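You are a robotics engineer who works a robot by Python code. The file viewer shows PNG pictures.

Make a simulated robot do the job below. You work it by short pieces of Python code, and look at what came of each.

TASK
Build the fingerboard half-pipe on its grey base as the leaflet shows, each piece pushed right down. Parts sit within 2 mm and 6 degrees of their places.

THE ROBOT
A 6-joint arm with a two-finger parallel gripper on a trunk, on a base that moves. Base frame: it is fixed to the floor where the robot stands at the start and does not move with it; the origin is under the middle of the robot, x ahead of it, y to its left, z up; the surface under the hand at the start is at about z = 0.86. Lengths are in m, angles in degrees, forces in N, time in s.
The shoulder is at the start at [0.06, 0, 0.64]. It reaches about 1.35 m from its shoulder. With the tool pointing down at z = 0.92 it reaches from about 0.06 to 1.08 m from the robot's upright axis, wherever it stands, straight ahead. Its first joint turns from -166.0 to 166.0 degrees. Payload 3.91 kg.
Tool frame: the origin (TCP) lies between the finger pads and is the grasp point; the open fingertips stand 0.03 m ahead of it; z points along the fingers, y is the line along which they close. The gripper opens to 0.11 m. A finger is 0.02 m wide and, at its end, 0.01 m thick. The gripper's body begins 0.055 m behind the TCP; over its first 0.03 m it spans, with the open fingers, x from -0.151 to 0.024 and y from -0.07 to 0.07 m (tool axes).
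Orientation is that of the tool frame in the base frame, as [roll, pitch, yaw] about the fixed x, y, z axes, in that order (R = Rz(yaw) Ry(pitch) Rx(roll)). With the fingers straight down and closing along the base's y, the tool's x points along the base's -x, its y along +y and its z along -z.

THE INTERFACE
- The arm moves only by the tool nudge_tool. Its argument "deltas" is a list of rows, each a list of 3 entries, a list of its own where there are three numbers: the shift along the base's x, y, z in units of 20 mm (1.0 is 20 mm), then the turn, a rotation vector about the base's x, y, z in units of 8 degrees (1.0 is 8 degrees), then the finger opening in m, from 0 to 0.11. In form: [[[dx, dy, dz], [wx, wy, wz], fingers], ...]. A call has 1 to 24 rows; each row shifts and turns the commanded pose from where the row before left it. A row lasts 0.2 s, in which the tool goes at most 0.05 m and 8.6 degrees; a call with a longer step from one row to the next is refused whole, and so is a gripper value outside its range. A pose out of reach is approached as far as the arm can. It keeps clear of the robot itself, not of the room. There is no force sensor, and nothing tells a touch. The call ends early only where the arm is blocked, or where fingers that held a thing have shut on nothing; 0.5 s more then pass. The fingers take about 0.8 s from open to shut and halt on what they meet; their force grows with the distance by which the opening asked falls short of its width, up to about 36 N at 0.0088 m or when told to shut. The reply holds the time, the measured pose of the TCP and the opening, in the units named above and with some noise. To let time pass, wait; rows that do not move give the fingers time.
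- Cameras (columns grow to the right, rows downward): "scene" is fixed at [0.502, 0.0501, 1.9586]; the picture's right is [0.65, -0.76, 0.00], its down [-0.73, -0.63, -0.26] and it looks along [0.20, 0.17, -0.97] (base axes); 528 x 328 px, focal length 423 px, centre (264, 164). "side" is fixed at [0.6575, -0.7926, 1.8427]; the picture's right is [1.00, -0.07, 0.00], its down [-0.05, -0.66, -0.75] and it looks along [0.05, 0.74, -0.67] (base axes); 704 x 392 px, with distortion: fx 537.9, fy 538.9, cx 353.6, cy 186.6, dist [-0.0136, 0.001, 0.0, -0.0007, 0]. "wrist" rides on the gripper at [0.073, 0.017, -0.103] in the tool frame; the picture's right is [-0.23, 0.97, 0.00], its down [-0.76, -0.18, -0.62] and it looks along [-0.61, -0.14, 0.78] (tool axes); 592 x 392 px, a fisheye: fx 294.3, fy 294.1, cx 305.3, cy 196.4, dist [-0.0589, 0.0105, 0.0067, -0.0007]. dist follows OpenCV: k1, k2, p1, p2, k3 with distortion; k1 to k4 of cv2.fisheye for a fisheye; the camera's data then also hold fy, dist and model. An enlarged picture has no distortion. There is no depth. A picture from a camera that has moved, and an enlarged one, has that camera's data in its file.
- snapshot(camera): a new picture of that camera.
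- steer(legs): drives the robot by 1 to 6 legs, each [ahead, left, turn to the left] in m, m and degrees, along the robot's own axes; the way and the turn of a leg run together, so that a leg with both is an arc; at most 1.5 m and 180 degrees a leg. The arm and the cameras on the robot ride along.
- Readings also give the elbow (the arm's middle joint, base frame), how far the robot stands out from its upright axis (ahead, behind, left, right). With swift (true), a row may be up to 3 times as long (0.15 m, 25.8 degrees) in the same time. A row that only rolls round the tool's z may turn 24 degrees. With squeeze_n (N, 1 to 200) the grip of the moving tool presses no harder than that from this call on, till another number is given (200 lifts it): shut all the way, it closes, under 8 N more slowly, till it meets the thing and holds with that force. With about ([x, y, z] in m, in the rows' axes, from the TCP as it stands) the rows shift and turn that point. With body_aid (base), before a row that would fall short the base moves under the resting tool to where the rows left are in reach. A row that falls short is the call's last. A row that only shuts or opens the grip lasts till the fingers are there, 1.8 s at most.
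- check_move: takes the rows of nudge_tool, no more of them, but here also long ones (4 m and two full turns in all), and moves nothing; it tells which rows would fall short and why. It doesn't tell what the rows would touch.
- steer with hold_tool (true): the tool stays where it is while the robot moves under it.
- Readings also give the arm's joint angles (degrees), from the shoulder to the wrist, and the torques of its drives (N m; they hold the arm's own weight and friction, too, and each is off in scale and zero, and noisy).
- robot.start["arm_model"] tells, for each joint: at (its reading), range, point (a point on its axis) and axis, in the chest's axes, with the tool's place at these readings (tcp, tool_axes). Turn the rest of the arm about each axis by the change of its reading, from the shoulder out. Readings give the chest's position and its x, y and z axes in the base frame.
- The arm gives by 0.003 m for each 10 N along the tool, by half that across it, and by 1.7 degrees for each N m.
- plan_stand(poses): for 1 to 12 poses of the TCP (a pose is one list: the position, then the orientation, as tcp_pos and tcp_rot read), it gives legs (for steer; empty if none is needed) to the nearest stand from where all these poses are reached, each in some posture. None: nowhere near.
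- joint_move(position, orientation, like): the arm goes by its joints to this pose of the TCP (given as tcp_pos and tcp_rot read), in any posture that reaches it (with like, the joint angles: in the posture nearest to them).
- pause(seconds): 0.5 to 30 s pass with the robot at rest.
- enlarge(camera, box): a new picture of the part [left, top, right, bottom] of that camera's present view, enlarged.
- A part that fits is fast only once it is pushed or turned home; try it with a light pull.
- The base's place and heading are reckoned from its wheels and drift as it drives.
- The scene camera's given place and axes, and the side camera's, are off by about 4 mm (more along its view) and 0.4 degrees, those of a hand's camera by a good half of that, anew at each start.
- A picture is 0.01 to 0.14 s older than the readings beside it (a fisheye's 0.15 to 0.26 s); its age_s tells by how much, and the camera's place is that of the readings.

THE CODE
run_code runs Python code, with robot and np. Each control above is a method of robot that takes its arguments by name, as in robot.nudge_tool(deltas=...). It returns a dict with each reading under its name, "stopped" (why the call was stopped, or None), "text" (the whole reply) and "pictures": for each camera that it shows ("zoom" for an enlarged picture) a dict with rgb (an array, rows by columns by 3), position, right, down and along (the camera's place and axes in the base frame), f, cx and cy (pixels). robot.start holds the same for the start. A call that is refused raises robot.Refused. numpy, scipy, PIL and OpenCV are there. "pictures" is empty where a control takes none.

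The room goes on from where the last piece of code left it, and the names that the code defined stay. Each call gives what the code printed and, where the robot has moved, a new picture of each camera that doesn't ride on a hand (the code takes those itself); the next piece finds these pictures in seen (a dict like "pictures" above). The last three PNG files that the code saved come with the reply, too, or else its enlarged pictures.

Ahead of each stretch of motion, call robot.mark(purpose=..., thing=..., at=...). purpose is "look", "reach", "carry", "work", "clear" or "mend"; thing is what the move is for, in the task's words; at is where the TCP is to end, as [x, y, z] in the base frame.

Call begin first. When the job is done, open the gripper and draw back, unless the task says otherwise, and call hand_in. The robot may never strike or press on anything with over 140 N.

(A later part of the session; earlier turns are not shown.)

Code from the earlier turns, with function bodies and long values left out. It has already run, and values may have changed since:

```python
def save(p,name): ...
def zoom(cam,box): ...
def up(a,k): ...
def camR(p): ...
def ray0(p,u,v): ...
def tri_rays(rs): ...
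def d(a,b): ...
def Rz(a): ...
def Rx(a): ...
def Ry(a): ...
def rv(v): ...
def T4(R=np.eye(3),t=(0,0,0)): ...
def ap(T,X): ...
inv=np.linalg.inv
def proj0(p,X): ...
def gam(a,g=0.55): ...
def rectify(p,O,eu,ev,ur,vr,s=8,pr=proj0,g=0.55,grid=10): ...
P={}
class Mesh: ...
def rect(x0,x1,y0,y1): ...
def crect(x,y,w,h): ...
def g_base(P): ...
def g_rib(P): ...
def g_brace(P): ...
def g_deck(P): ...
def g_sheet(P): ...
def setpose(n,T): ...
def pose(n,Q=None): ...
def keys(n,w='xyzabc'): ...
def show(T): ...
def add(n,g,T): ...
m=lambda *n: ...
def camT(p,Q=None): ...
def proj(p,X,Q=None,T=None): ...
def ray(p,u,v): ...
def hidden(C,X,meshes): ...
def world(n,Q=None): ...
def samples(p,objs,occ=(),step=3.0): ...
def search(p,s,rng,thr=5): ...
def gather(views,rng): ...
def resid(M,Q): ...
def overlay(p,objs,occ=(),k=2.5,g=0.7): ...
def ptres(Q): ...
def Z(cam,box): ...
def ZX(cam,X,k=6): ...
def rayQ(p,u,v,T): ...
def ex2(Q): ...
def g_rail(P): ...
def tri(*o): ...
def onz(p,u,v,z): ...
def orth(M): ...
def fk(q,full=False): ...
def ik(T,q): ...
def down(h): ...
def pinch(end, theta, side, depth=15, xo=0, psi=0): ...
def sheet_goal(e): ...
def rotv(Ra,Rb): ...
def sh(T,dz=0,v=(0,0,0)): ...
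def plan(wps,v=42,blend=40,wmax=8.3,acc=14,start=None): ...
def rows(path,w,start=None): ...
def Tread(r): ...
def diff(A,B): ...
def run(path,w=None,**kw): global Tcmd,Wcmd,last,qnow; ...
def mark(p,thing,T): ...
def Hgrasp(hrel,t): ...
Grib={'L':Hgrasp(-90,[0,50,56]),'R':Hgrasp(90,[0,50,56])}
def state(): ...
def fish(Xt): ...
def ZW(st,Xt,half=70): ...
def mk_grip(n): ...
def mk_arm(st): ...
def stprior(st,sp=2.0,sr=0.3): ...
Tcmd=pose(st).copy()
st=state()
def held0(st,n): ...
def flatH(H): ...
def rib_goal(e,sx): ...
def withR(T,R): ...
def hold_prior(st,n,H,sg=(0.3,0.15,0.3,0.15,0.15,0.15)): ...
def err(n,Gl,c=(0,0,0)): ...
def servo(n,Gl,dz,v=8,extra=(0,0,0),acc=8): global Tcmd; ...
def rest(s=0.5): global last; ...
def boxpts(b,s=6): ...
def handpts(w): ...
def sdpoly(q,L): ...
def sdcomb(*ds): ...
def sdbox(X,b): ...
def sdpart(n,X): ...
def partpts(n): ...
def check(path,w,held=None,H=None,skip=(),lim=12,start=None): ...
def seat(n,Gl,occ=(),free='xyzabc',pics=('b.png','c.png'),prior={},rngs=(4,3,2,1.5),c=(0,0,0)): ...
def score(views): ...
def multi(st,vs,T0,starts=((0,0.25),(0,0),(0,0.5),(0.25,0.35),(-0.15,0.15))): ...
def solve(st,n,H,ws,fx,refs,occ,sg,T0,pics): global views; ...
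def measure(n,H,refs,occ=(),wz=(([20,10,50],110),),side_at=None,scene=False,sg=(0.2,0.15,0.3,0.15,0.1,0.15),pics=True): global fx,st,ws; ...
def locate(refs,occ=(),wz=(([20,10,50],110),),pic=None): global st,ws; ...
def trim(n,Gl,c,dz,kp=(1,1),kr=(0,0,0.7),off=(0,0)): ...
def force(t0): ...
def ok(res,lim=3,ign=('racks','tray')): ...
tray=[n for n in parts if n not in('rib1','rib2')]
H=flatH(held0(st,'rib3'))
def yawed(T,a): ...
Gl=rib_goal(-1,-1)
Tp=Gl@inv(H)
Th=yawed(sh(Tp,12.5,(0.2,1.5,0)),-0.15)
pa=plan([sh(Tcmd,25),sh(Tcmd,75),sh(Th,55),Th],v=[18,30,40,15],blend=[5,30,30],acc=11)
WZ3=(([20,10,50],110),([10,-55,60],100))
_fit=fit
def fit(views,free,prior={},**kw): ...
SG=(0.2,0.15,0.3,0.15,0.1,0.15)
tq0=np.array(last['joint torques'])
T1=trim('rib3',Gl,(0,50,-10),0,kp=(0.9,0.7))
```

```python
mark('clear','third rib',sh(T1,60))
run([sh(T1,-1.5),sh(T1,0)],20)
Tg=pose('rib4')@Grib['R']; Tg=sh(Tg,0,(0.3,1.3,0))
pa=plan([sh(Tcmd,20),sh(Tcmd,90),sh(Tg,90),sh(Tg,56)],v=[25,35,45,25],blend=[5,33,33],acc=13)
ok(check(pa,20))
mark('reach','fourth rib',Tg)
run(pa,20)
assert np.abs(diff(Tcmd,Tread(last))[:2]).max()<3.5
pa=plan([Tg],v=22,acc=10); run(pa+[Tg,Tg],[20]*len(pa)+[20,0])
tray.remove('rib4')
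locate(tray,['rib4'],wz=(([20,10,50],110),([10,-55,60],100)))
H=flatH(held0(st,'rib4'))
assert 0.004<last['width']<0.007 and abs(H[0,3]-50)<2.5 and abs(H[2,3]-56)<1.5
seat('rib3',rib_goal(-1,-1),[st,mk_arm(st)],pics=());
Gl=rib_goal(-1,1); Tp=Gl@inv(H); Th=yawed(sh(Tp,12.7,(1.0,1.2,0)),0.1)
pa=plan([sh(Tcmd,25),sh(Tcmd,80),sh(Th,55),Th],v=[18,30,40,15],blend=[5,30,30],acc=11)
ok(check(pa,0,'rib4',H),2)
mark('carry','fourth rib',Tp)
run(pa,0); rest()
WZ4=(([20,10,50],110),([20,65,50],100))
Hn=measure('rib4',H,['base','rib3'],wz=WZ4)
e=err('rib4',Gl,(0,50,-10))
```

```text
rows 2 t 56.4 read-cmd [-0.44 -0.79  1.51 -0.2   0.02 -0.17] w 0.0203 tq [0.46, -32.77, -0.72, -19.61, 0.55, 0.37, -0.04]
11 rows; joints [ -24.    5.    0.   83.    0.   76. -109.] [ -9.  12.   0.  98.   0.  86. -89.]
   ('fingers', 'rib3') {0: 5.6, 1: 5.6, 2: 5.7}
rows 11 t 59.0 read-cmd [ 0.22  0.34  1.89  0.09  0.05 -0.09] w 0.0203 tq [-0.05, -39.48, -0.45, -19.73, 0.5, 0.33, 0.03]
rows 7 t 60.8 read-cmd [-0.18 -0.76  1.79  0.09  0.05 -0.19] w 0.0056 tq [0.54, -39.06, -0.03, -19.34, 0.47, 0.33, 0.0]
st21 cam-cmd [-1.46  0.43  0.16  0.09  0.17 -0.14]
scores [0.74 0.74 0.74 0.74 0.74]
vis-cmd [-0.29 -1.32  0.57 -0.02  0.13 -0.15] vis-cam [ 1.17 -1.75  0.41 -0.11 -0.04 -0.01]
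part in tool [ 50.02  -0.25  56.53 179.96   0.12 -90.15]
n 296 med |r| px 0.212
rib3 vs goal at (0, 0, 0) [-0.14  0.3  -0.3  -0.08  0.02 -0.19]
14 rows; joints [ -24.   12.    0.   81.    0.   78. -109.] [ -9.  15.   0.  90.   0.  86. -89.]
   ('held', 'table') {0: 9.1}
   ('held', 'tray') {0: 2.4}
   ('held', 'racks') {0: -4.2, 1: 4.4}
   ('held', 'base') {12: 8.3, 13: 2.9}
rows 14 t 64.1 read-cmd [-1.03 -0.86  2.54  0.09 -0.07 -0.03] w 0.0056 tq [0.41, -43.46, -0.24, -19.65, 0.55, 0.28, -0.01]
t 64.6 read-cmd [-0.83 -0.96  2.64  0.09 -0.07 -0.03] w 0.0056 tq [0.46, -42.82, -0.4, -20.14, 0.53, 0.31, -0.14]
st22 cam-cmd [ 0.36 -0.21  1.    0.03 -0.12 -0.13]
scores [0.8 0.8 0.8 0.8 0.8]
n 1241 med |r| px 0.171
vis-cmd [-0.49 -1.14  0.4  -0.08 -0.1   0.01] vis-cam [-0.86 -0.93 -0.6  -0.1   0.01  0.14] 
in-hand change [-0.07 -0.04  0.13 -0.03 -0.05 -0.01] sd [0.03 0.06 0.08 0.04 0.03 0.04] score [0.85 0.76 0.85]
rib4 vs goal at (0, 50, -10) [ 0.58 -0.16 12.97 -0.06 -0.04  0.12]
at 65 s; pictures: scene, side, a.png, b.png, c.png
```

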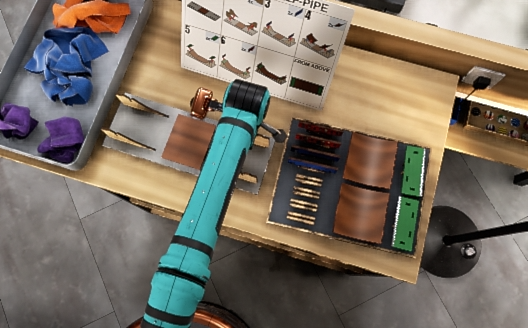

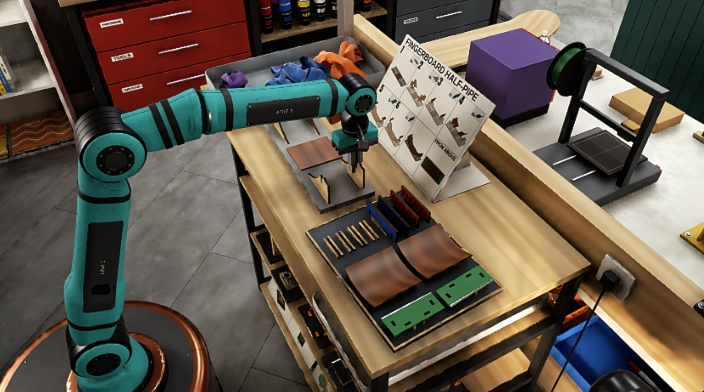

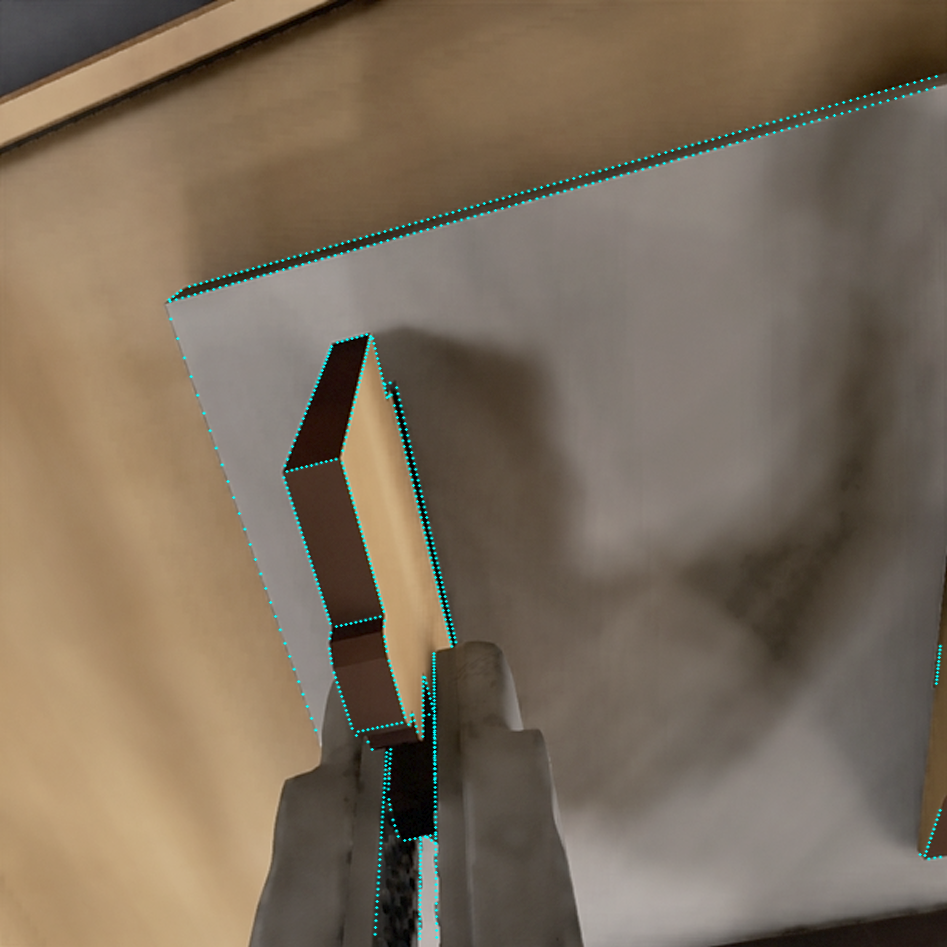

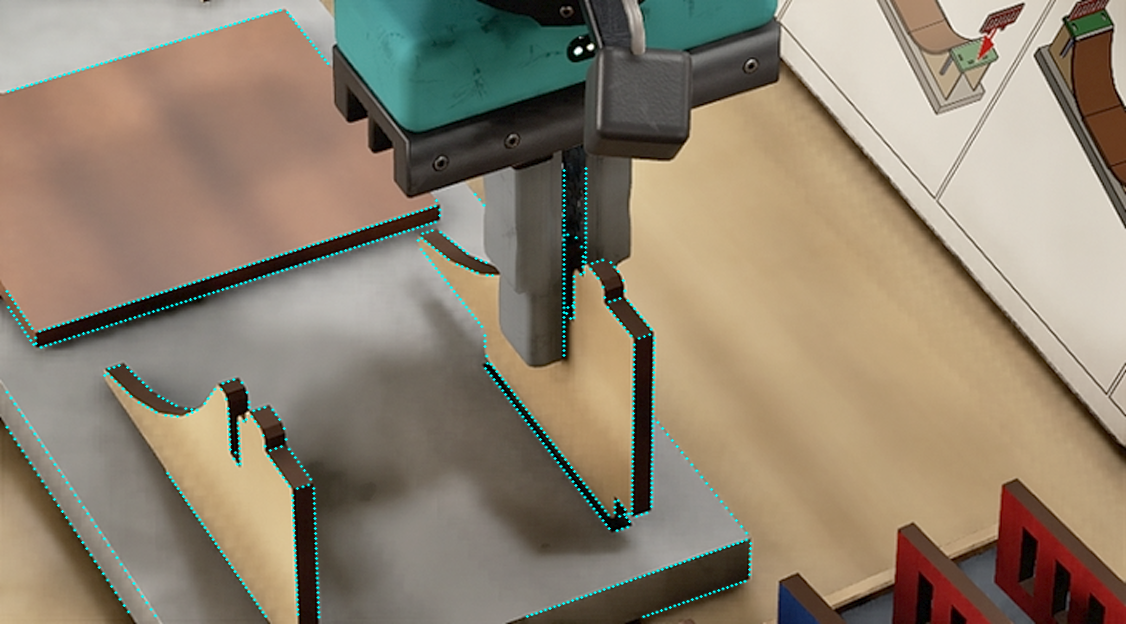

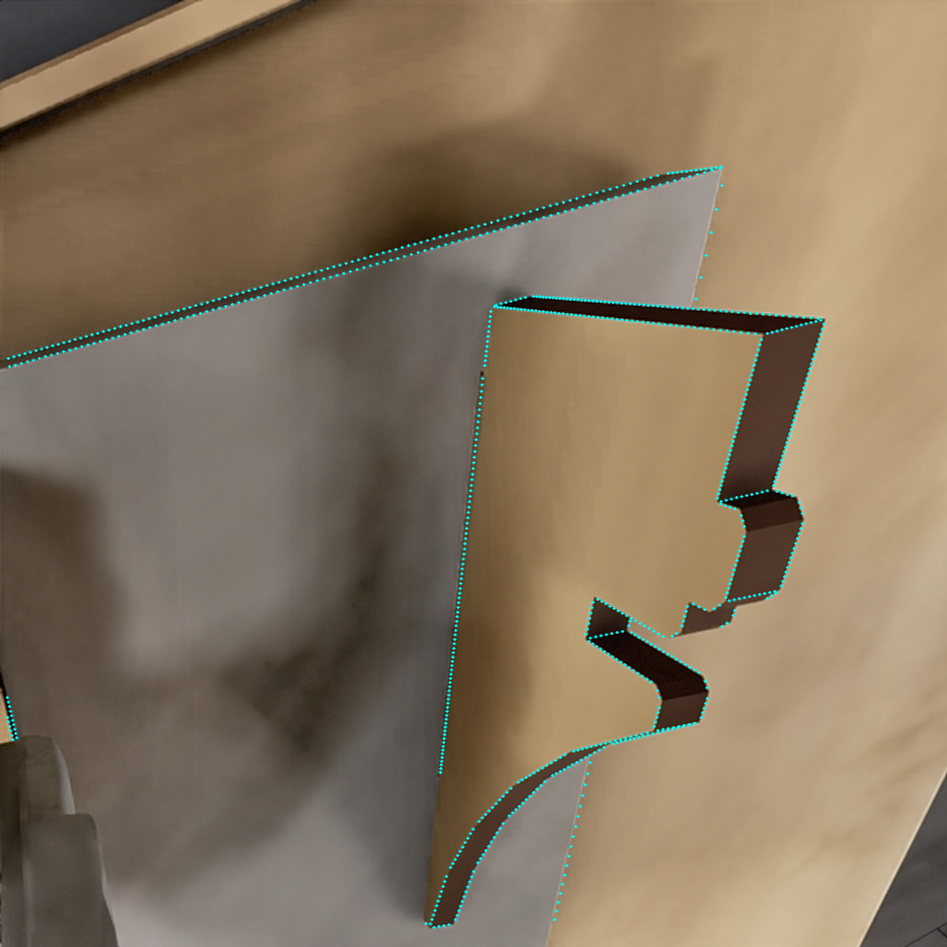

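```python
for n in('rib1','rib2','rib3'): P[n+'.z']=P['base.z']+0.02; P[n+'.a']=P[n+'.b']=0
Hn=solve(st,'rib4',H,ws,fx,['base'],['rib3'],SG,Tcmd,False)
e=err('rib4',Gl,(0,50,-10))
fit([(ws[1],['rib3'],['base',st,'rib4']),(fx[0],['rib3'],['base',st,'rib4'])],keys('rib3','xyc'),rngs=(2,1.5,1.2)); err('rib3',rib_goal(-1,-1),(0,38,64))
assert abs(e[0]-0.58)<0.3
tq0=np.array(last['joint torques'])
T1=trim('rib4',Gl,(0,50,-10),0,kp=(0.95,0.7))
run([sh(T1,z) for z in(11.9,11,10,8.4,6.5)])
if force(tq0)<3.5:
    mark('work','fourth rib',Tp)
    run([sh(T1,z) for z in(4,1,-2,-4.5,-4.5)]); force(tq0)
else: rest()
Hn=measure('rib4',H,['base','rib3'],wz=WZ4,pics=False)
e=err('rib4',Gl,(0,50,-10))
```

```text
scores [0.91 0.91 0.91 0.91 0.91]
n 940 med |r| px 0.111
vis-cmd [-0.66 -1.58  1.32  0.15 -0.13 -0.01] vis-cam [-1.02 -1.36  0.32  0.12 -0.01  0.13] 
in-hand change [-0.16 -0.08  0.65 -0.06  0.06 -0.08] sd [0.03 0.06 0.09 0.05 0.04 0.04] score [0.87 0.88 0.88]
rib4 vs goal at (0, 50, -10) [ 0.4  -0.27 13.37  0.03 -0.12  0.17]
n 486 med |r| px 0.395
rib3 vs goal at (0, 38, 64) [-0.47  0.25  0.02  0.    0.   -0.29]
rows 5 t 66.0 read-cmd [-1.21  0.31  2.31  0.09 -0.07  0.09] w 0.0056 tq [-0.3, -42.97, -1.02, -19.84, 0.47, 0.43, -0.07]
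push N 0.1
rows 5 t 67.0 read-cmd [-0.51  0.31  6.41  0.17 -0.25 -0.01] w 0.0056 tq [1.84, -35.19, -0.52, -14.42, 0.11, 0.82, -0.13]
push N 10.4
st23 cam-cmd [-2.08  1.22  5.65  0.28 -0.35 -0.04]
scores [0.45 0.45 0.45 0.45 0.45]
n 789 med |r| px 0.13
vis-cmd [-1.48  0.5   5.54 -0.25 -0.11  0.1 ] vis-cam [ 0.6  -0.72 -0.11 -0.52  0.24  0.13] 
in-hand change [-0.11 -0.08  0.57  0.02  0.03 -0.09] sd [0.04 0.07 0.13 0.05 0.05 0.05] score [0.63 0.42 0.45]
rib4 vs goal at (0, 50, -10) [-0.05  1.71 -0.21 -0.3  -0.02  0.17]
at 67 s; pictures: scene, side, a.png
```

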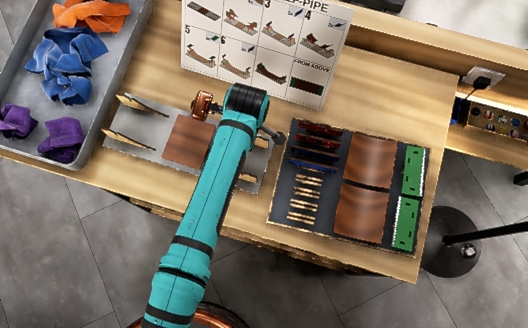

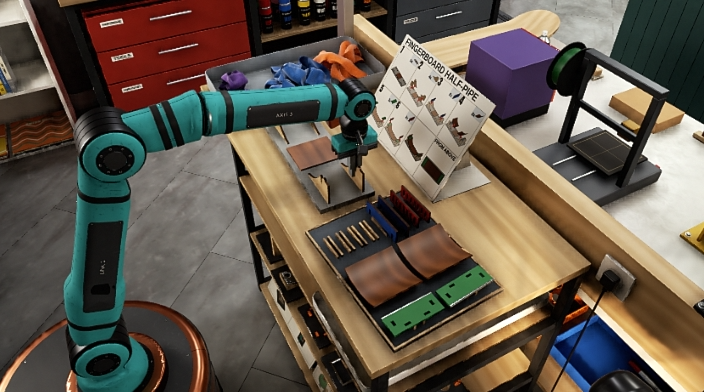

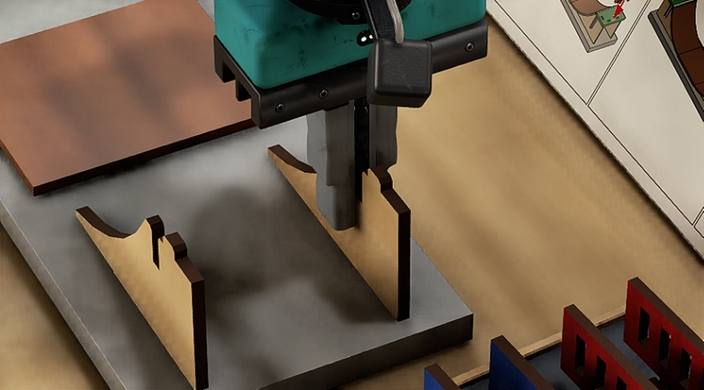

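```python
setpose('rib4',Gl)
mark('clear','fourth rib',sh(T1,60))
run([sh(T1,-1.5),sh(T1,0.5)],20)
Gbr=Hgrasp(90,[0,0,6])
Tg=sh(pose('brace1')@Gbr,-0.4,(0.3,1.3,0))
pa=plan([sh(Tcmd,20),sh(Tcmd,85),sh(Tg,95),sh(Tg,38)],v=[25,35,45,25],blend=[5,30,45],acc=13)
ok(check(pa,20))
mark('reach','first blue brace',Tg)
run(pa,20)
assert np.abs(diff(Tcmd,Tread(last))[:2]).max()<3.5
pa=plan([Tg],v=20,acc=10); run(pa+[Tg,Tg],[20]*len(pa)+[20,0])
tray.remove('brace1')
locate(tray,['brace1'],wz=(([20,10,50],110),([10,-55,60],100)),pic='a.png')
H=flatH(held0(st,'brace1'))
arm=mk_arm(st)
RG={'rib1':(1,1),'rib2':(1,-1),'rib3':(-1,-1),'rib4':(-1,1)}
for n,a in RG.items(): seat(n,rib_goal(*a),[st,arm],pics=('b.png','c.png') if n=='rib4' else (),c=(0,38,64))
```

```text
rows 2 t 67.9 read-cmd [-0.51 -0.29  1.61 -0.21  0.13 -0.01] w 0.0196 tq [0.32, -43.59, -0.39, -19.71, 0.55, 0.33, -0.05]
11 rows; joints [ -24.   14.    0.   79.    0.   79. -107.] [-11.  15.   0.  86.   0.  87. -89.]
   ('fingers', 'rib4') {0: 5.9, 1: 5.9, 2: 6.7}
rows 11 t 70.4 read-cmd [ 0.29  0.05  2.55 -0.31 -0.05 -0.15] w 0.0196 tq [-0.31, -43.53, -0.55, -19.45, 0.58, 0.24, 0.04]
rows 6 t 72.2 read-cmd [-1.01 -0.35  1.25 -0.09 -0.05  0.25] w 0.0052 tq [0.88, -43.35, -0.15, -19.68, 0.57, 0.48, 0.01]
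st24 cam-cmd [-0.02 -0.77  0.64 -0.18  0.02  0.3 ]
scores [0.74 0.74 0.74 0.74 0.74]
vis-cmd [-0.94 -1.3  -0.07 -0.22  0.    0.26] vis-cam [-0.92 -0.52 -0.7  -0.05 -0.02 -0.04]
part in tool [   0.28   -0.57    5.53 -179.8     0.1   -89.74]
n 349 med |r| px 0.221
rib1 vs goal at (0, 38, 64) [ 0.21 -0.44 -0.03  0.03  0.01  0.01]
n 276 med |r| px 0.27
rib2 vs goal at (0, 38, 64) [-0.41  0.31 -0.06 -0.08 -0.04  0.02]
n 314 med |r| px 0.202
rib3 vs goal at (0, 38, 64) [ 0.01  0.36 -0.37 -0.06  0.03 -0.2 ]
n 112 med |r| px 0.16
rib4 vs goal at (0, 38, 64) [ 0.97  0.84 -3.65  0.15  0.29 -0.09]
at 72 s; pictures: scene, side, a.png, b.png, c.png
```

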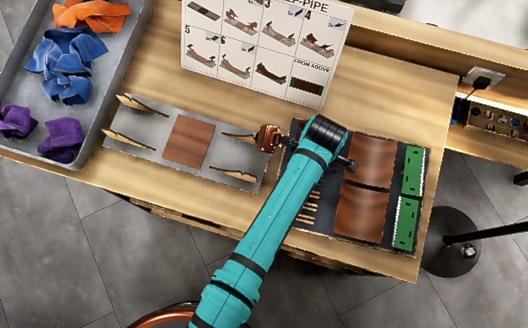

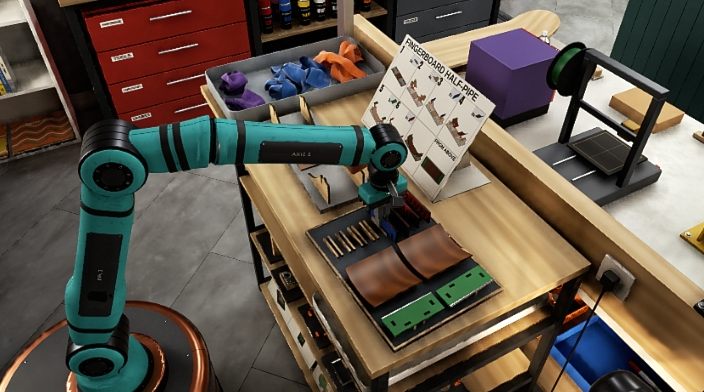

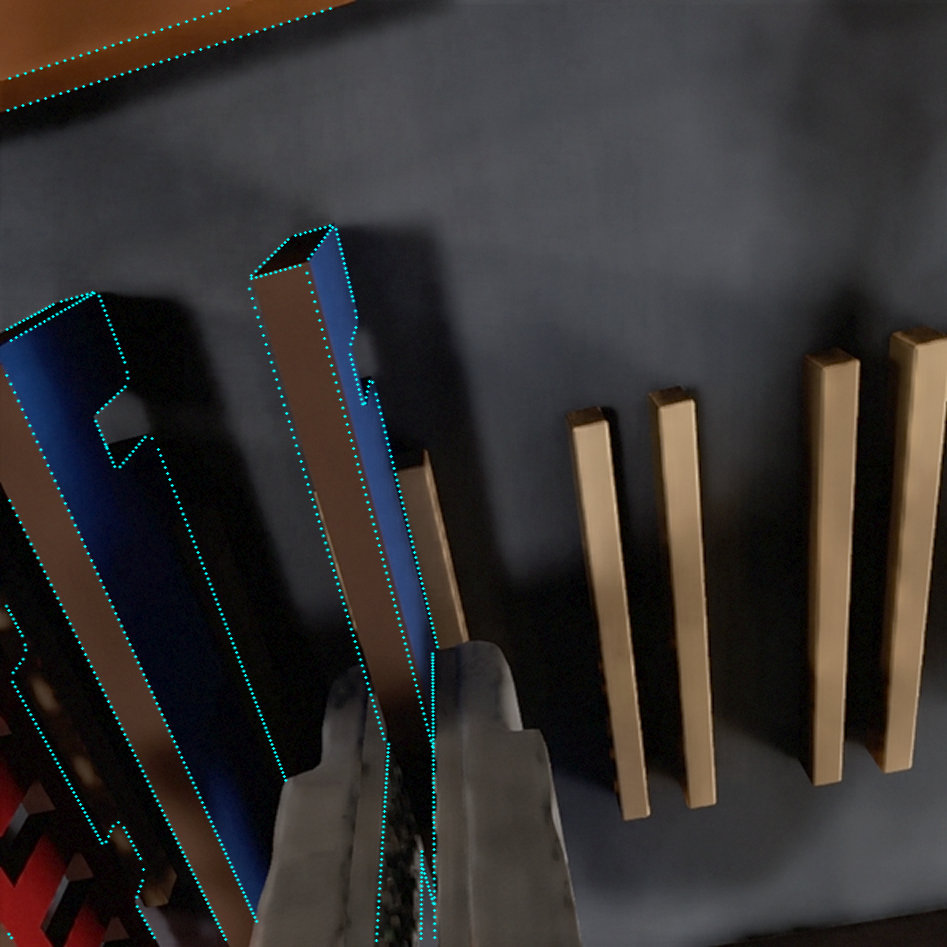

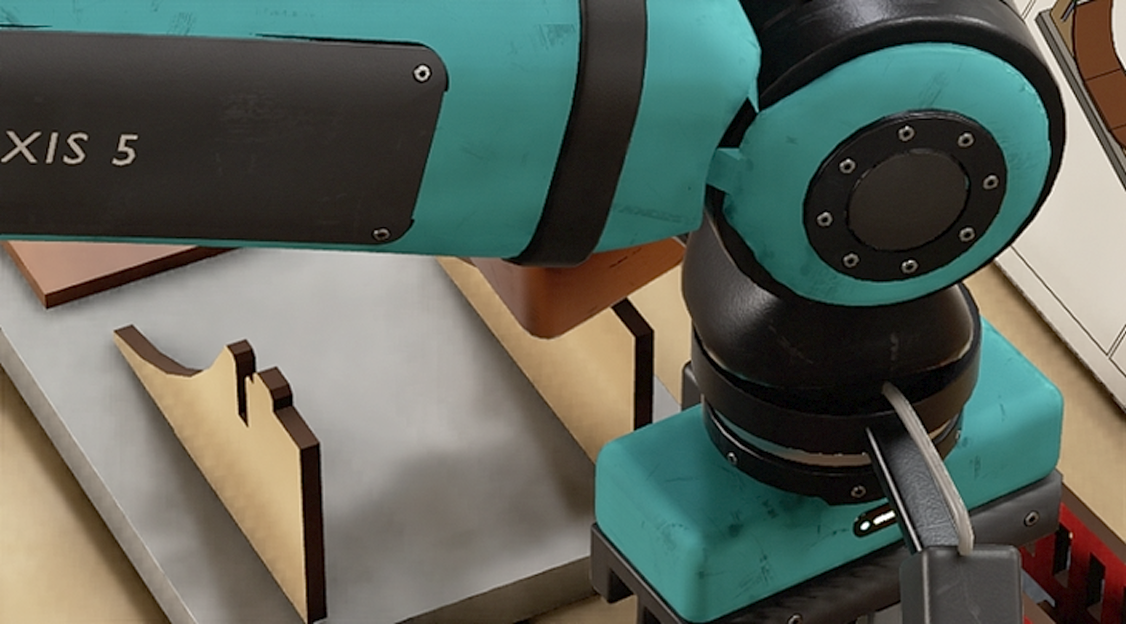

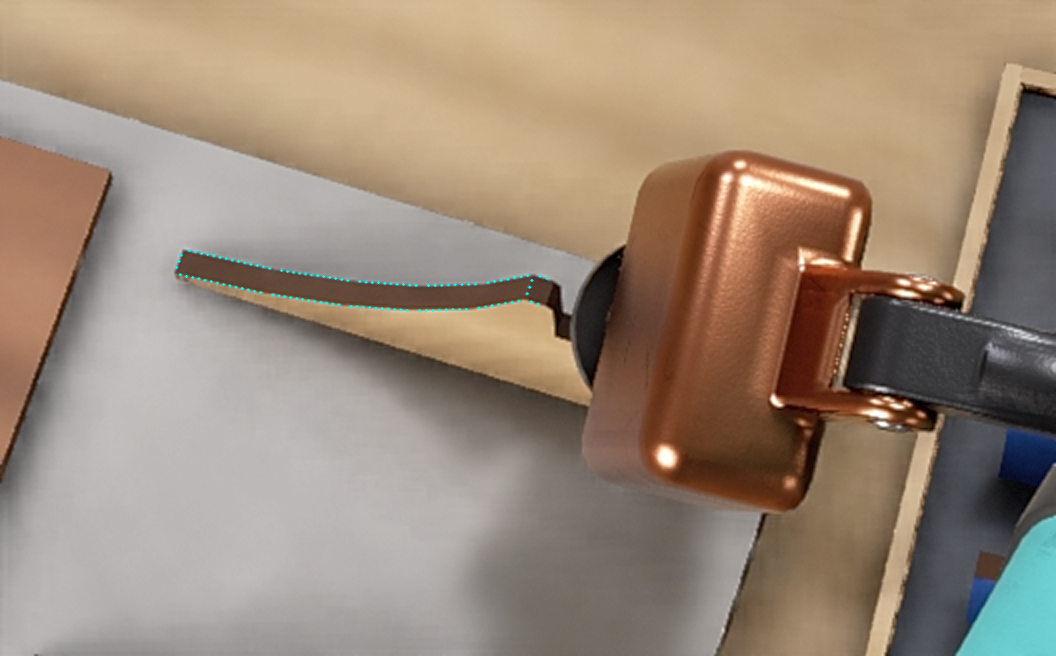

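```python
setpose('rib4',rib_goal(-1,1))
def across(nf,nb,c):
    a=ap(pose(nf),c); b=ap(pose(nb),c); return (a+b)/2,np.degrees(np.arctan2(*(b-a)[[1,0]])),np.linalg.norm(b-a)
def brace_goal(nf,nb):
    c,a,l=across(nf,nb,(0,38.08,64)); print('rib gap',round(l,2),'angle',round(a-P['base.c'],2)); return T4(Rz(a-90),c)
Gl=brace_goal('rib2','rib1'); Tp=Gl@inv(H); Th=sh(Tp,43.5,(0.3,0.9,0))
pa=plan([sh(Tcmd,25),sh(Tcmd,140),sh(Th,55),Th],v=[18,38,46,15],blend=[5,40,33],acc=13)
ok(check(pa,0,'brace1',H,lim=20),2)
mark('carry','first blue brace',Tp)
run(pa,0); rest()
WZb=(([20,10,50],110),([50,-30,70],100))
Hn=measure('brace1',H,['base','rib1','rib2'],wz=WZb)
e=err('brace1',Gl,(0,0,-20))
```

```text
rib gap 99.38 angle 0.43
23 rows; joints [ -50.   12.    0.   72.   -0.   77. -107.] [-11.  18.   0.  87.   0.  91.  26.]
   ('fingers', 'tray') {0: 18.6}
   ('fingers', 'racks') {0: 10.1}
   ('fingers', 'brace2') {0: 14.5, 1: 18.1}
   ('held', 'table') {0: 9.8}
   ('held', 'tray') {0: 3.0, 1: 14.4}
   ('held', 'racks') {0: -3.4, 1: 6.0}
   ('held', 'sheet2') {0: 19.8, 1: 19.8}
   ('held', 'rib1') {20: 19.7, 21: 7.9, 22: 4.2}
   ('held', 'rib2') {20: 19.8, 21: 8.1, 22: 4.4}
rows 23 t 77.4 read-cmd [-1.27  0.2   1.42  0.04 -0.09 -0.16] w 0.0052 tq [-0.53, -46.39, -0.06, -20.54, 0.28, 0.12, 0.06]
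t 77.9 read-cmd [-1.27  0.1   1.42  0.04 -0.09 -0.16] w 0.0052 tq [-0.13, -46.43, -0.32, -19.99, 0.32, 0.19, -0.08]
st25 cam-cmd [-0.65  0.5   0.31  0.06 -0.18 -0.04]
scores [0.83 0.83 0.83 0.83 0.83]
n 1743 med |r| px 0.155
vis-cmd [-1.43 -0.67  0.09  0.04 -0.09 -0.09] vis-cam [-0.78 -1.18 -0.22 -0.02  0.09 -0.05] 
in-hand change [ 0.01 -0.01 -0.06  0.35  0.03  0.07] sd [0.02 0.05 0.04 0.03 0.03 0.03] score [0.84 0.82 0.96]
brace1 vs goal at (0, 0, -20) [-0.61 -0.92 43.65  0.06 -0.35 -0.16]
at 78 s; pictures: scene, side, a.png, b.png, c.png
```

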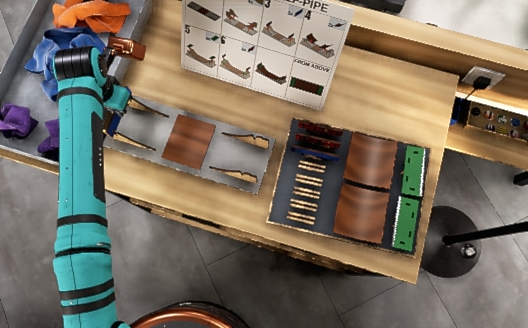

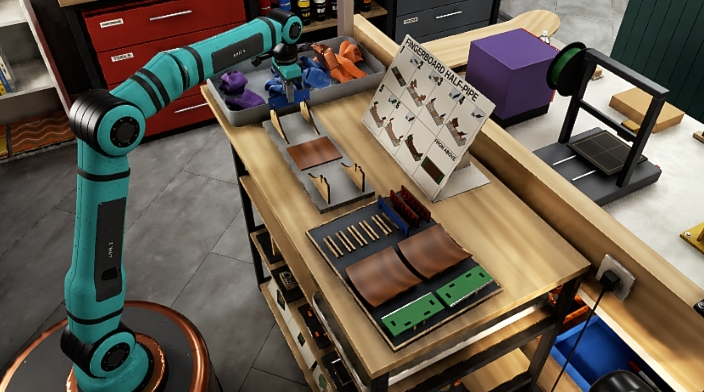

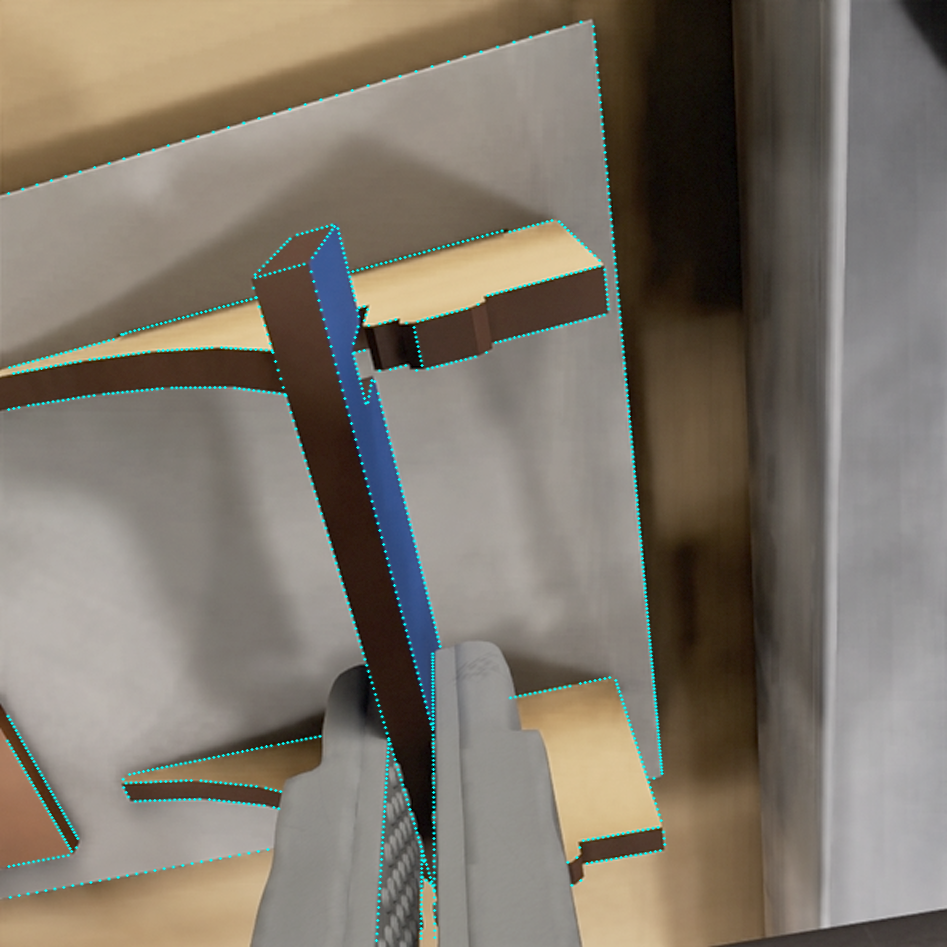

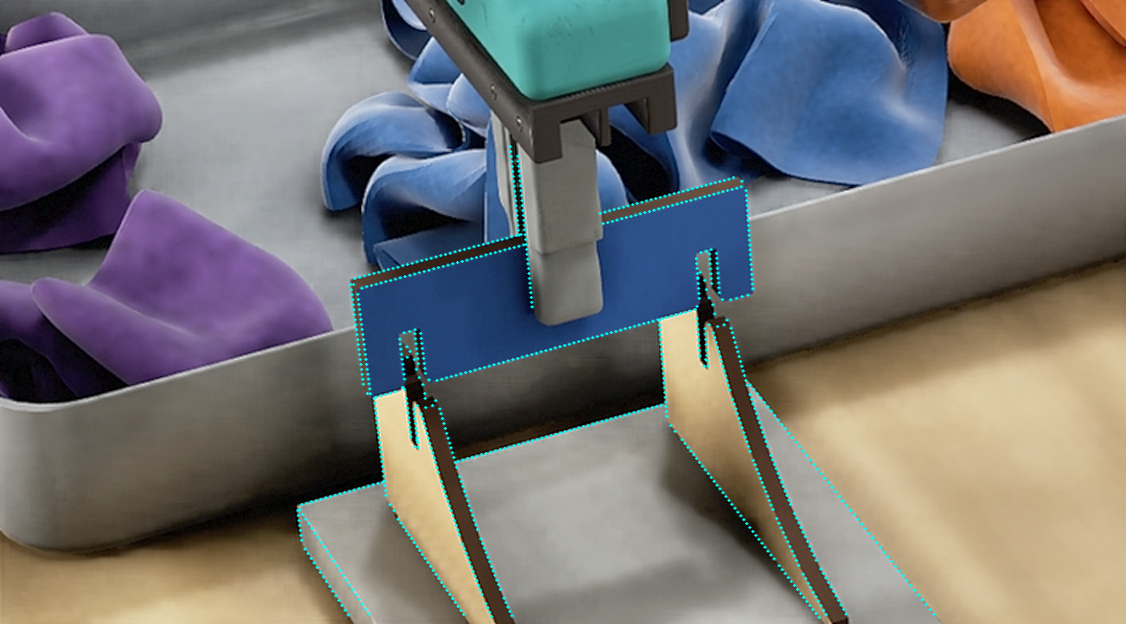

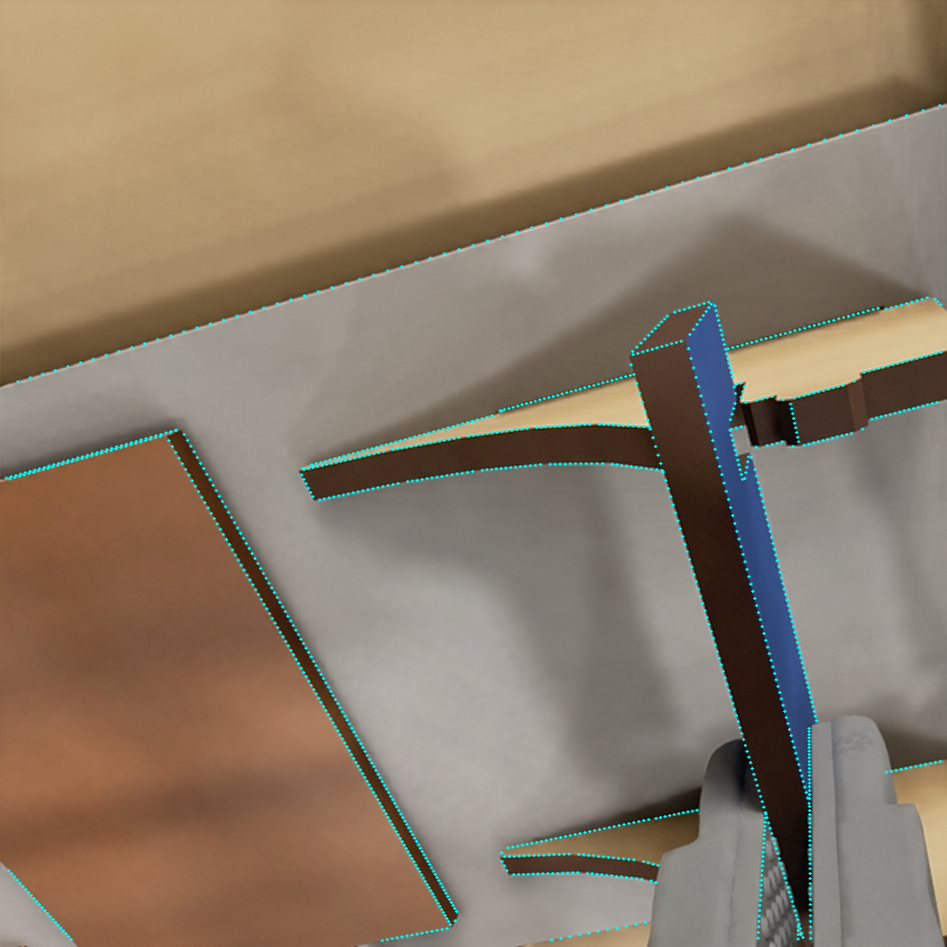

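```python
arm=mk_arm(st)
for n in('rib3','rib4'): seat(n,rib_goal(*RG[n]),[st,arm],pics=('b.png','c.png') if n=='rib4' else (),c=(0,38,64))
H=Hn
tq0=np.array(last['joint torques'])
T1=trim('brace1',Gl,(0,0,-20),0,kp=(0.95,0.95))
run([sh(T1,z) for z in(42,39,34,29,24.5,21,18.5,16)])
if force(tq0)<4:
    mark('work','first blue brace',Tp)
    run([sh(T1,z) for z in(13,9,5,1,-2,-4.5,-4.5)]); force(tq0)
else: rest()
Hn=measure('brace1',H,['base','rib1','rib2'],wz=WZb,pics=False)
e=err('brace1',Gl,(0,0,-20))
```

```text
n 415 med |r| px 0.164
rib3 vs goal at (0, 38, 64) [ 0.    0.32 -0.31 -0.    0.04 -0.2 ]
n 460 med |r| px 0.161
rib4 vs goal at (0, 38, 64) [-0.13  0.43 -0.03 -0.03  0.01  0.01]
rows 8 t 80.0 read-cmd [-1.2  -0.12  1.37  0.04 -0.09  0.23] w 0.0052 tq [-0.48, -46.21, -0.59, -19.69, 0.51, 0.33, -0.03]
push N 0.4
rows 7 t 81.4 read-cmd [-1.    0.68  6.17  0.04 -0.09  0.23] w 0.0052 tq [0.0, -40.33, -0.4, -16.13, 0.3, 0.1, -0.05]
push N 7.6
st26 cam-cmd [-0.36 -0.21  3.96  0.16 -0.09  0.34]
scores [0.71 0.71 0.71 0.71 0.71]
n 1511 med |r| px 0.18
vis-cmd [-0.77 -0.65  4.38 -0.02  0.21  0.23] vis-cam [-0.41 -0.44  0.42 -0.18  0.29 -0.11] 
in-hand change [ 0.05  0.03  0.01  0.05 -0.14 -0.01] sd [0.03 0.03 0.04 0.04 0.04 0.03] score [0.74 0.74 0.87]
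brace1 vs goal at (0, 0, -20) [ 0.15  0.4  -0.21 -0.09 -0.33  0.28]
at 81 s; pictures: scene, side, b.png, c.png, a.png
```

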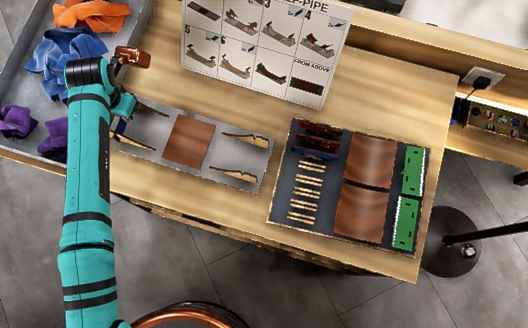

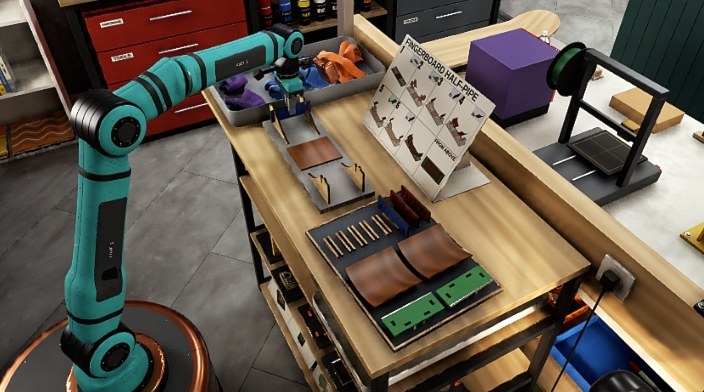

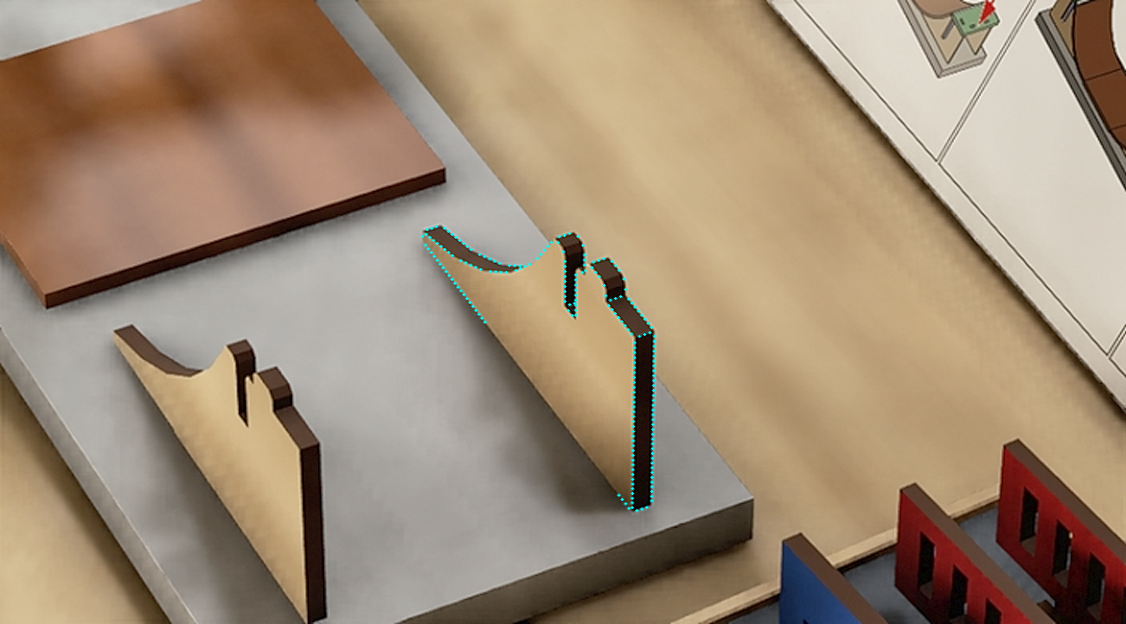

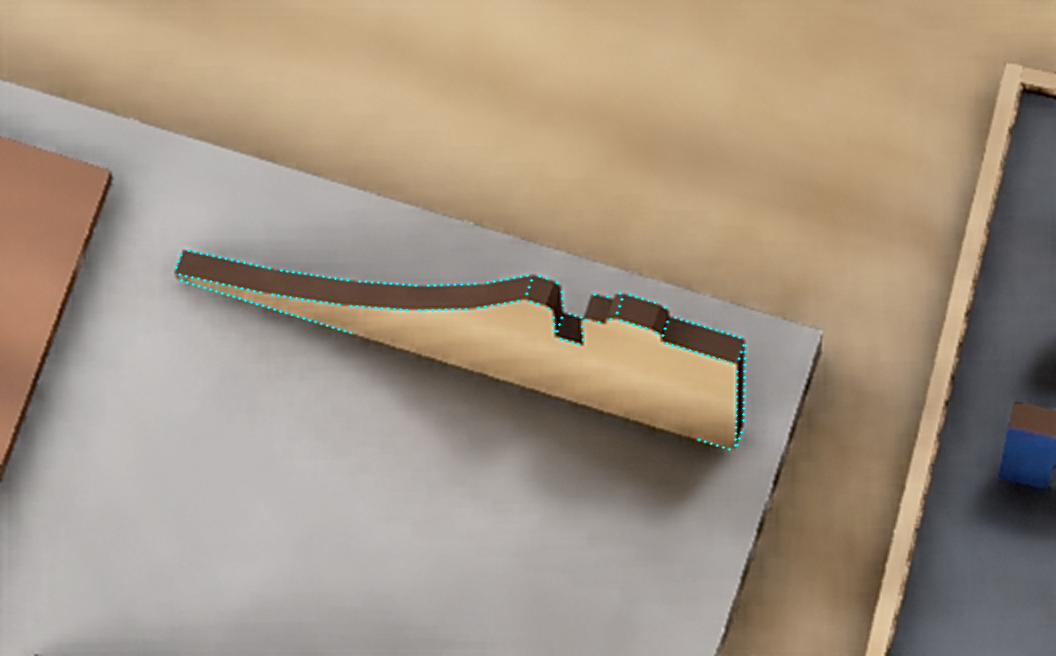

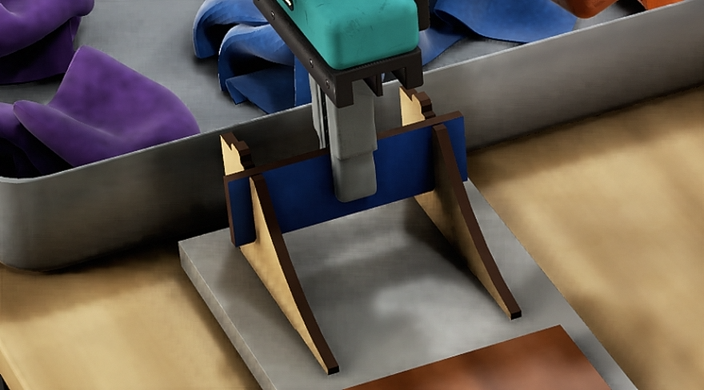

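```python
mark('clear','first blue brace',sh(T1,60))
run([sh(T1,-1.5),sh(T1,0.3)],20)
Gbr=Hgrasp(-90,[0,0,6])
Tg=sh(pose('brace2')@Gbr,-0.2,(0.9,0.6,0))
pa=plan([sh(Tcmd,15),sh(Tcmd,70),sh(Tg,105),sh(Tg,40)],v=[22,35,46,25],blend=[5,28,40],acc=13)
ok(check(pa,20,lim=16))
mark('reach','second blue brace',Tg)
run(pa,20)
assert np.abs(diff(Tcmd,Tread(last))[:2]).max()<3.5
pa=plan([Tg],v=20,acc=10); run(pa+[Tg,Tg],[20]*len(pa)+[20,0])
tray.remove('brace2')
locate(tray+['base','rib4'],['brace2'],wz=(([20,10,50],110),([50,50,60],100)))
H=flatH(held0(st,'brace2'))
assert 0.004<last['width']<0.007 and abs(H[0,3])<2.5 and abs(H[2,3]-6)<1.5
arm=mk_arm(st)
seat('brace1',pose('base')@T4(Rz(-90),[0,172,64]),[st,arm],pics=())
Gl=brace_goal('rib3','rib4')@T4(Rz(180)); Tp=Gl@inv(H); Th=sh(Tp,43.5,(0.9,0.9,0)); print(show(Tp))
pa=plan([sh(Tcmd,25),sh(Tcmd,140),sh(Th,35),Th],v=[18,38,40,15],blend=[5,35,25],acc=13)
ok(check(pa,0,'brace2',H,lim=20),2)
mark('carry','second blue brace',Tp)
run(pa,0); rest()
WZb2=(([20,10,50],110),([50,50,70],100))
Hn=measure('brace2',H,['base','rib3','rib4'],wz=WZb2)
e=err('brace2',Gl,(0,0,-20))
```

```text
rows 2 t 82.3 read-cmd [ 0.    0.28  2.17 -0.    0.    0.23] w 0.0204 tq [0.34, -46.42, -0.25, -20.12, 0.37, 0.24, 0.05]
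20 rows; joints [-50.  14.   0.  74.   0.  82.  26.] [-11.  18.   0.  80.   0.  88.  75.]
   ('fingers', 'brace1') {0: 6.6, 1: 6.7, 2: 15.4}
   ('fingers', 'rail1') {19: 14.2}
rows 20 t 86.7 read-cmd [-0.86  0.63  2.42  0.13 -0.04  0.14] w 0.0204 tq [-0.63, -46.49, -0.59, -19.99, 0.23, 0.3, 0.01]
rows 6 t 88.4 read-cmd [-0.56  0.13  1.72  0.   -0.    0.14] w 0.005 tq [0.37, -45.33, -0.54, -18.82, 0.24, 0.19, -0.01]
st27 cam-cmd [-1.85 -0.53  0.73  0.06  0.05  0.08]
scores [0.7 0.7 0.7 0.7 0.7]
vis-cmd [-0.83 -0.31  0.53  0.06  0.08  0.13] vis-cam [ 1.01  0.22 -0.2  -0.    0.03  0.05]
part in tool [ -0.23  -0.19   6.33 179.91   0.04  90.13]
n 351 med |r| px 0.062
brace1 vs goal at (0, 0, 0) [ 0.23  0.4  -0.08 -0.1   0.26  0.53]
rib gap 99.86 angle 0.06
[ 694.51  273.91  945.65 -180.     -0.09 -156.81]
20 rows; joints [-23.  10.   0.  71.   0.  79.  -0.] [-11.  19.   0.  88.   0.  91.  74.]
   ('fingers', 'tray') {0: 18.7}
   ('fingers', 'racks') {0: 10.2}
   ('fingers', 'rail1') {0: 14.4, 1: 16.9, 2: 18.5}
   ('held', 'table') {0: 9.2}
   ('held', 'tray') {0: 2.5, 1: 13.6}
   ('held', 'racks') {0: -3.0, 1: 5.1}
   ('held', 'sheet2') {0: 18.8, 1: 18.8}
   ('held', 'rib3') {17: 19.8, 18: 8.6, 19: 4.3}
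   ('held', 'rib4') {17: 19.5, 18: 8.5, 19: 4.0}
rows 20 t 93.1 read-cmd [-0.71  0.59  1.95 -0.06 -0.12 -0.19] w 0.005 tq [-0.49, -37.39, -0.6, -19.81, 0.3, 0.11, 0.08]
t 93.6 read-cmd [-0.71  0.59  1.95 -0.06 -0.12 -0.19] w 0.005 tq [0.35, -37.71, -0.34, -20.66, 0.39, 0.19, 0.06]
st28 cam-cmd [-1.17  0.2   0.55 -0.07 -0.26 -0.08]
scores [0.87 0.87 0.87 0.87 0.87]
n 1886 med |r| px 0.147
vis-cmd [-1.57 -0.77  1.17 -0.16 -0.2  -0.08] vis-cam [-0.4  -0.97  0.62 -0.09  0.06  0.  ] 
in-hand change [-0.03 -0.09  0.1   0.01  0.03  0.12] sd [0.02 0.04 0.04 0.03 0.03 0.02] score [0.9  0.87 0.93]
brace2 vs goal at (0, 0, -20) [ 0.18  0.48 44.57 -0.09  0.24 -0.2 ]
at 94 s; pictures: scene, side, a.png, b.png, c.png
```

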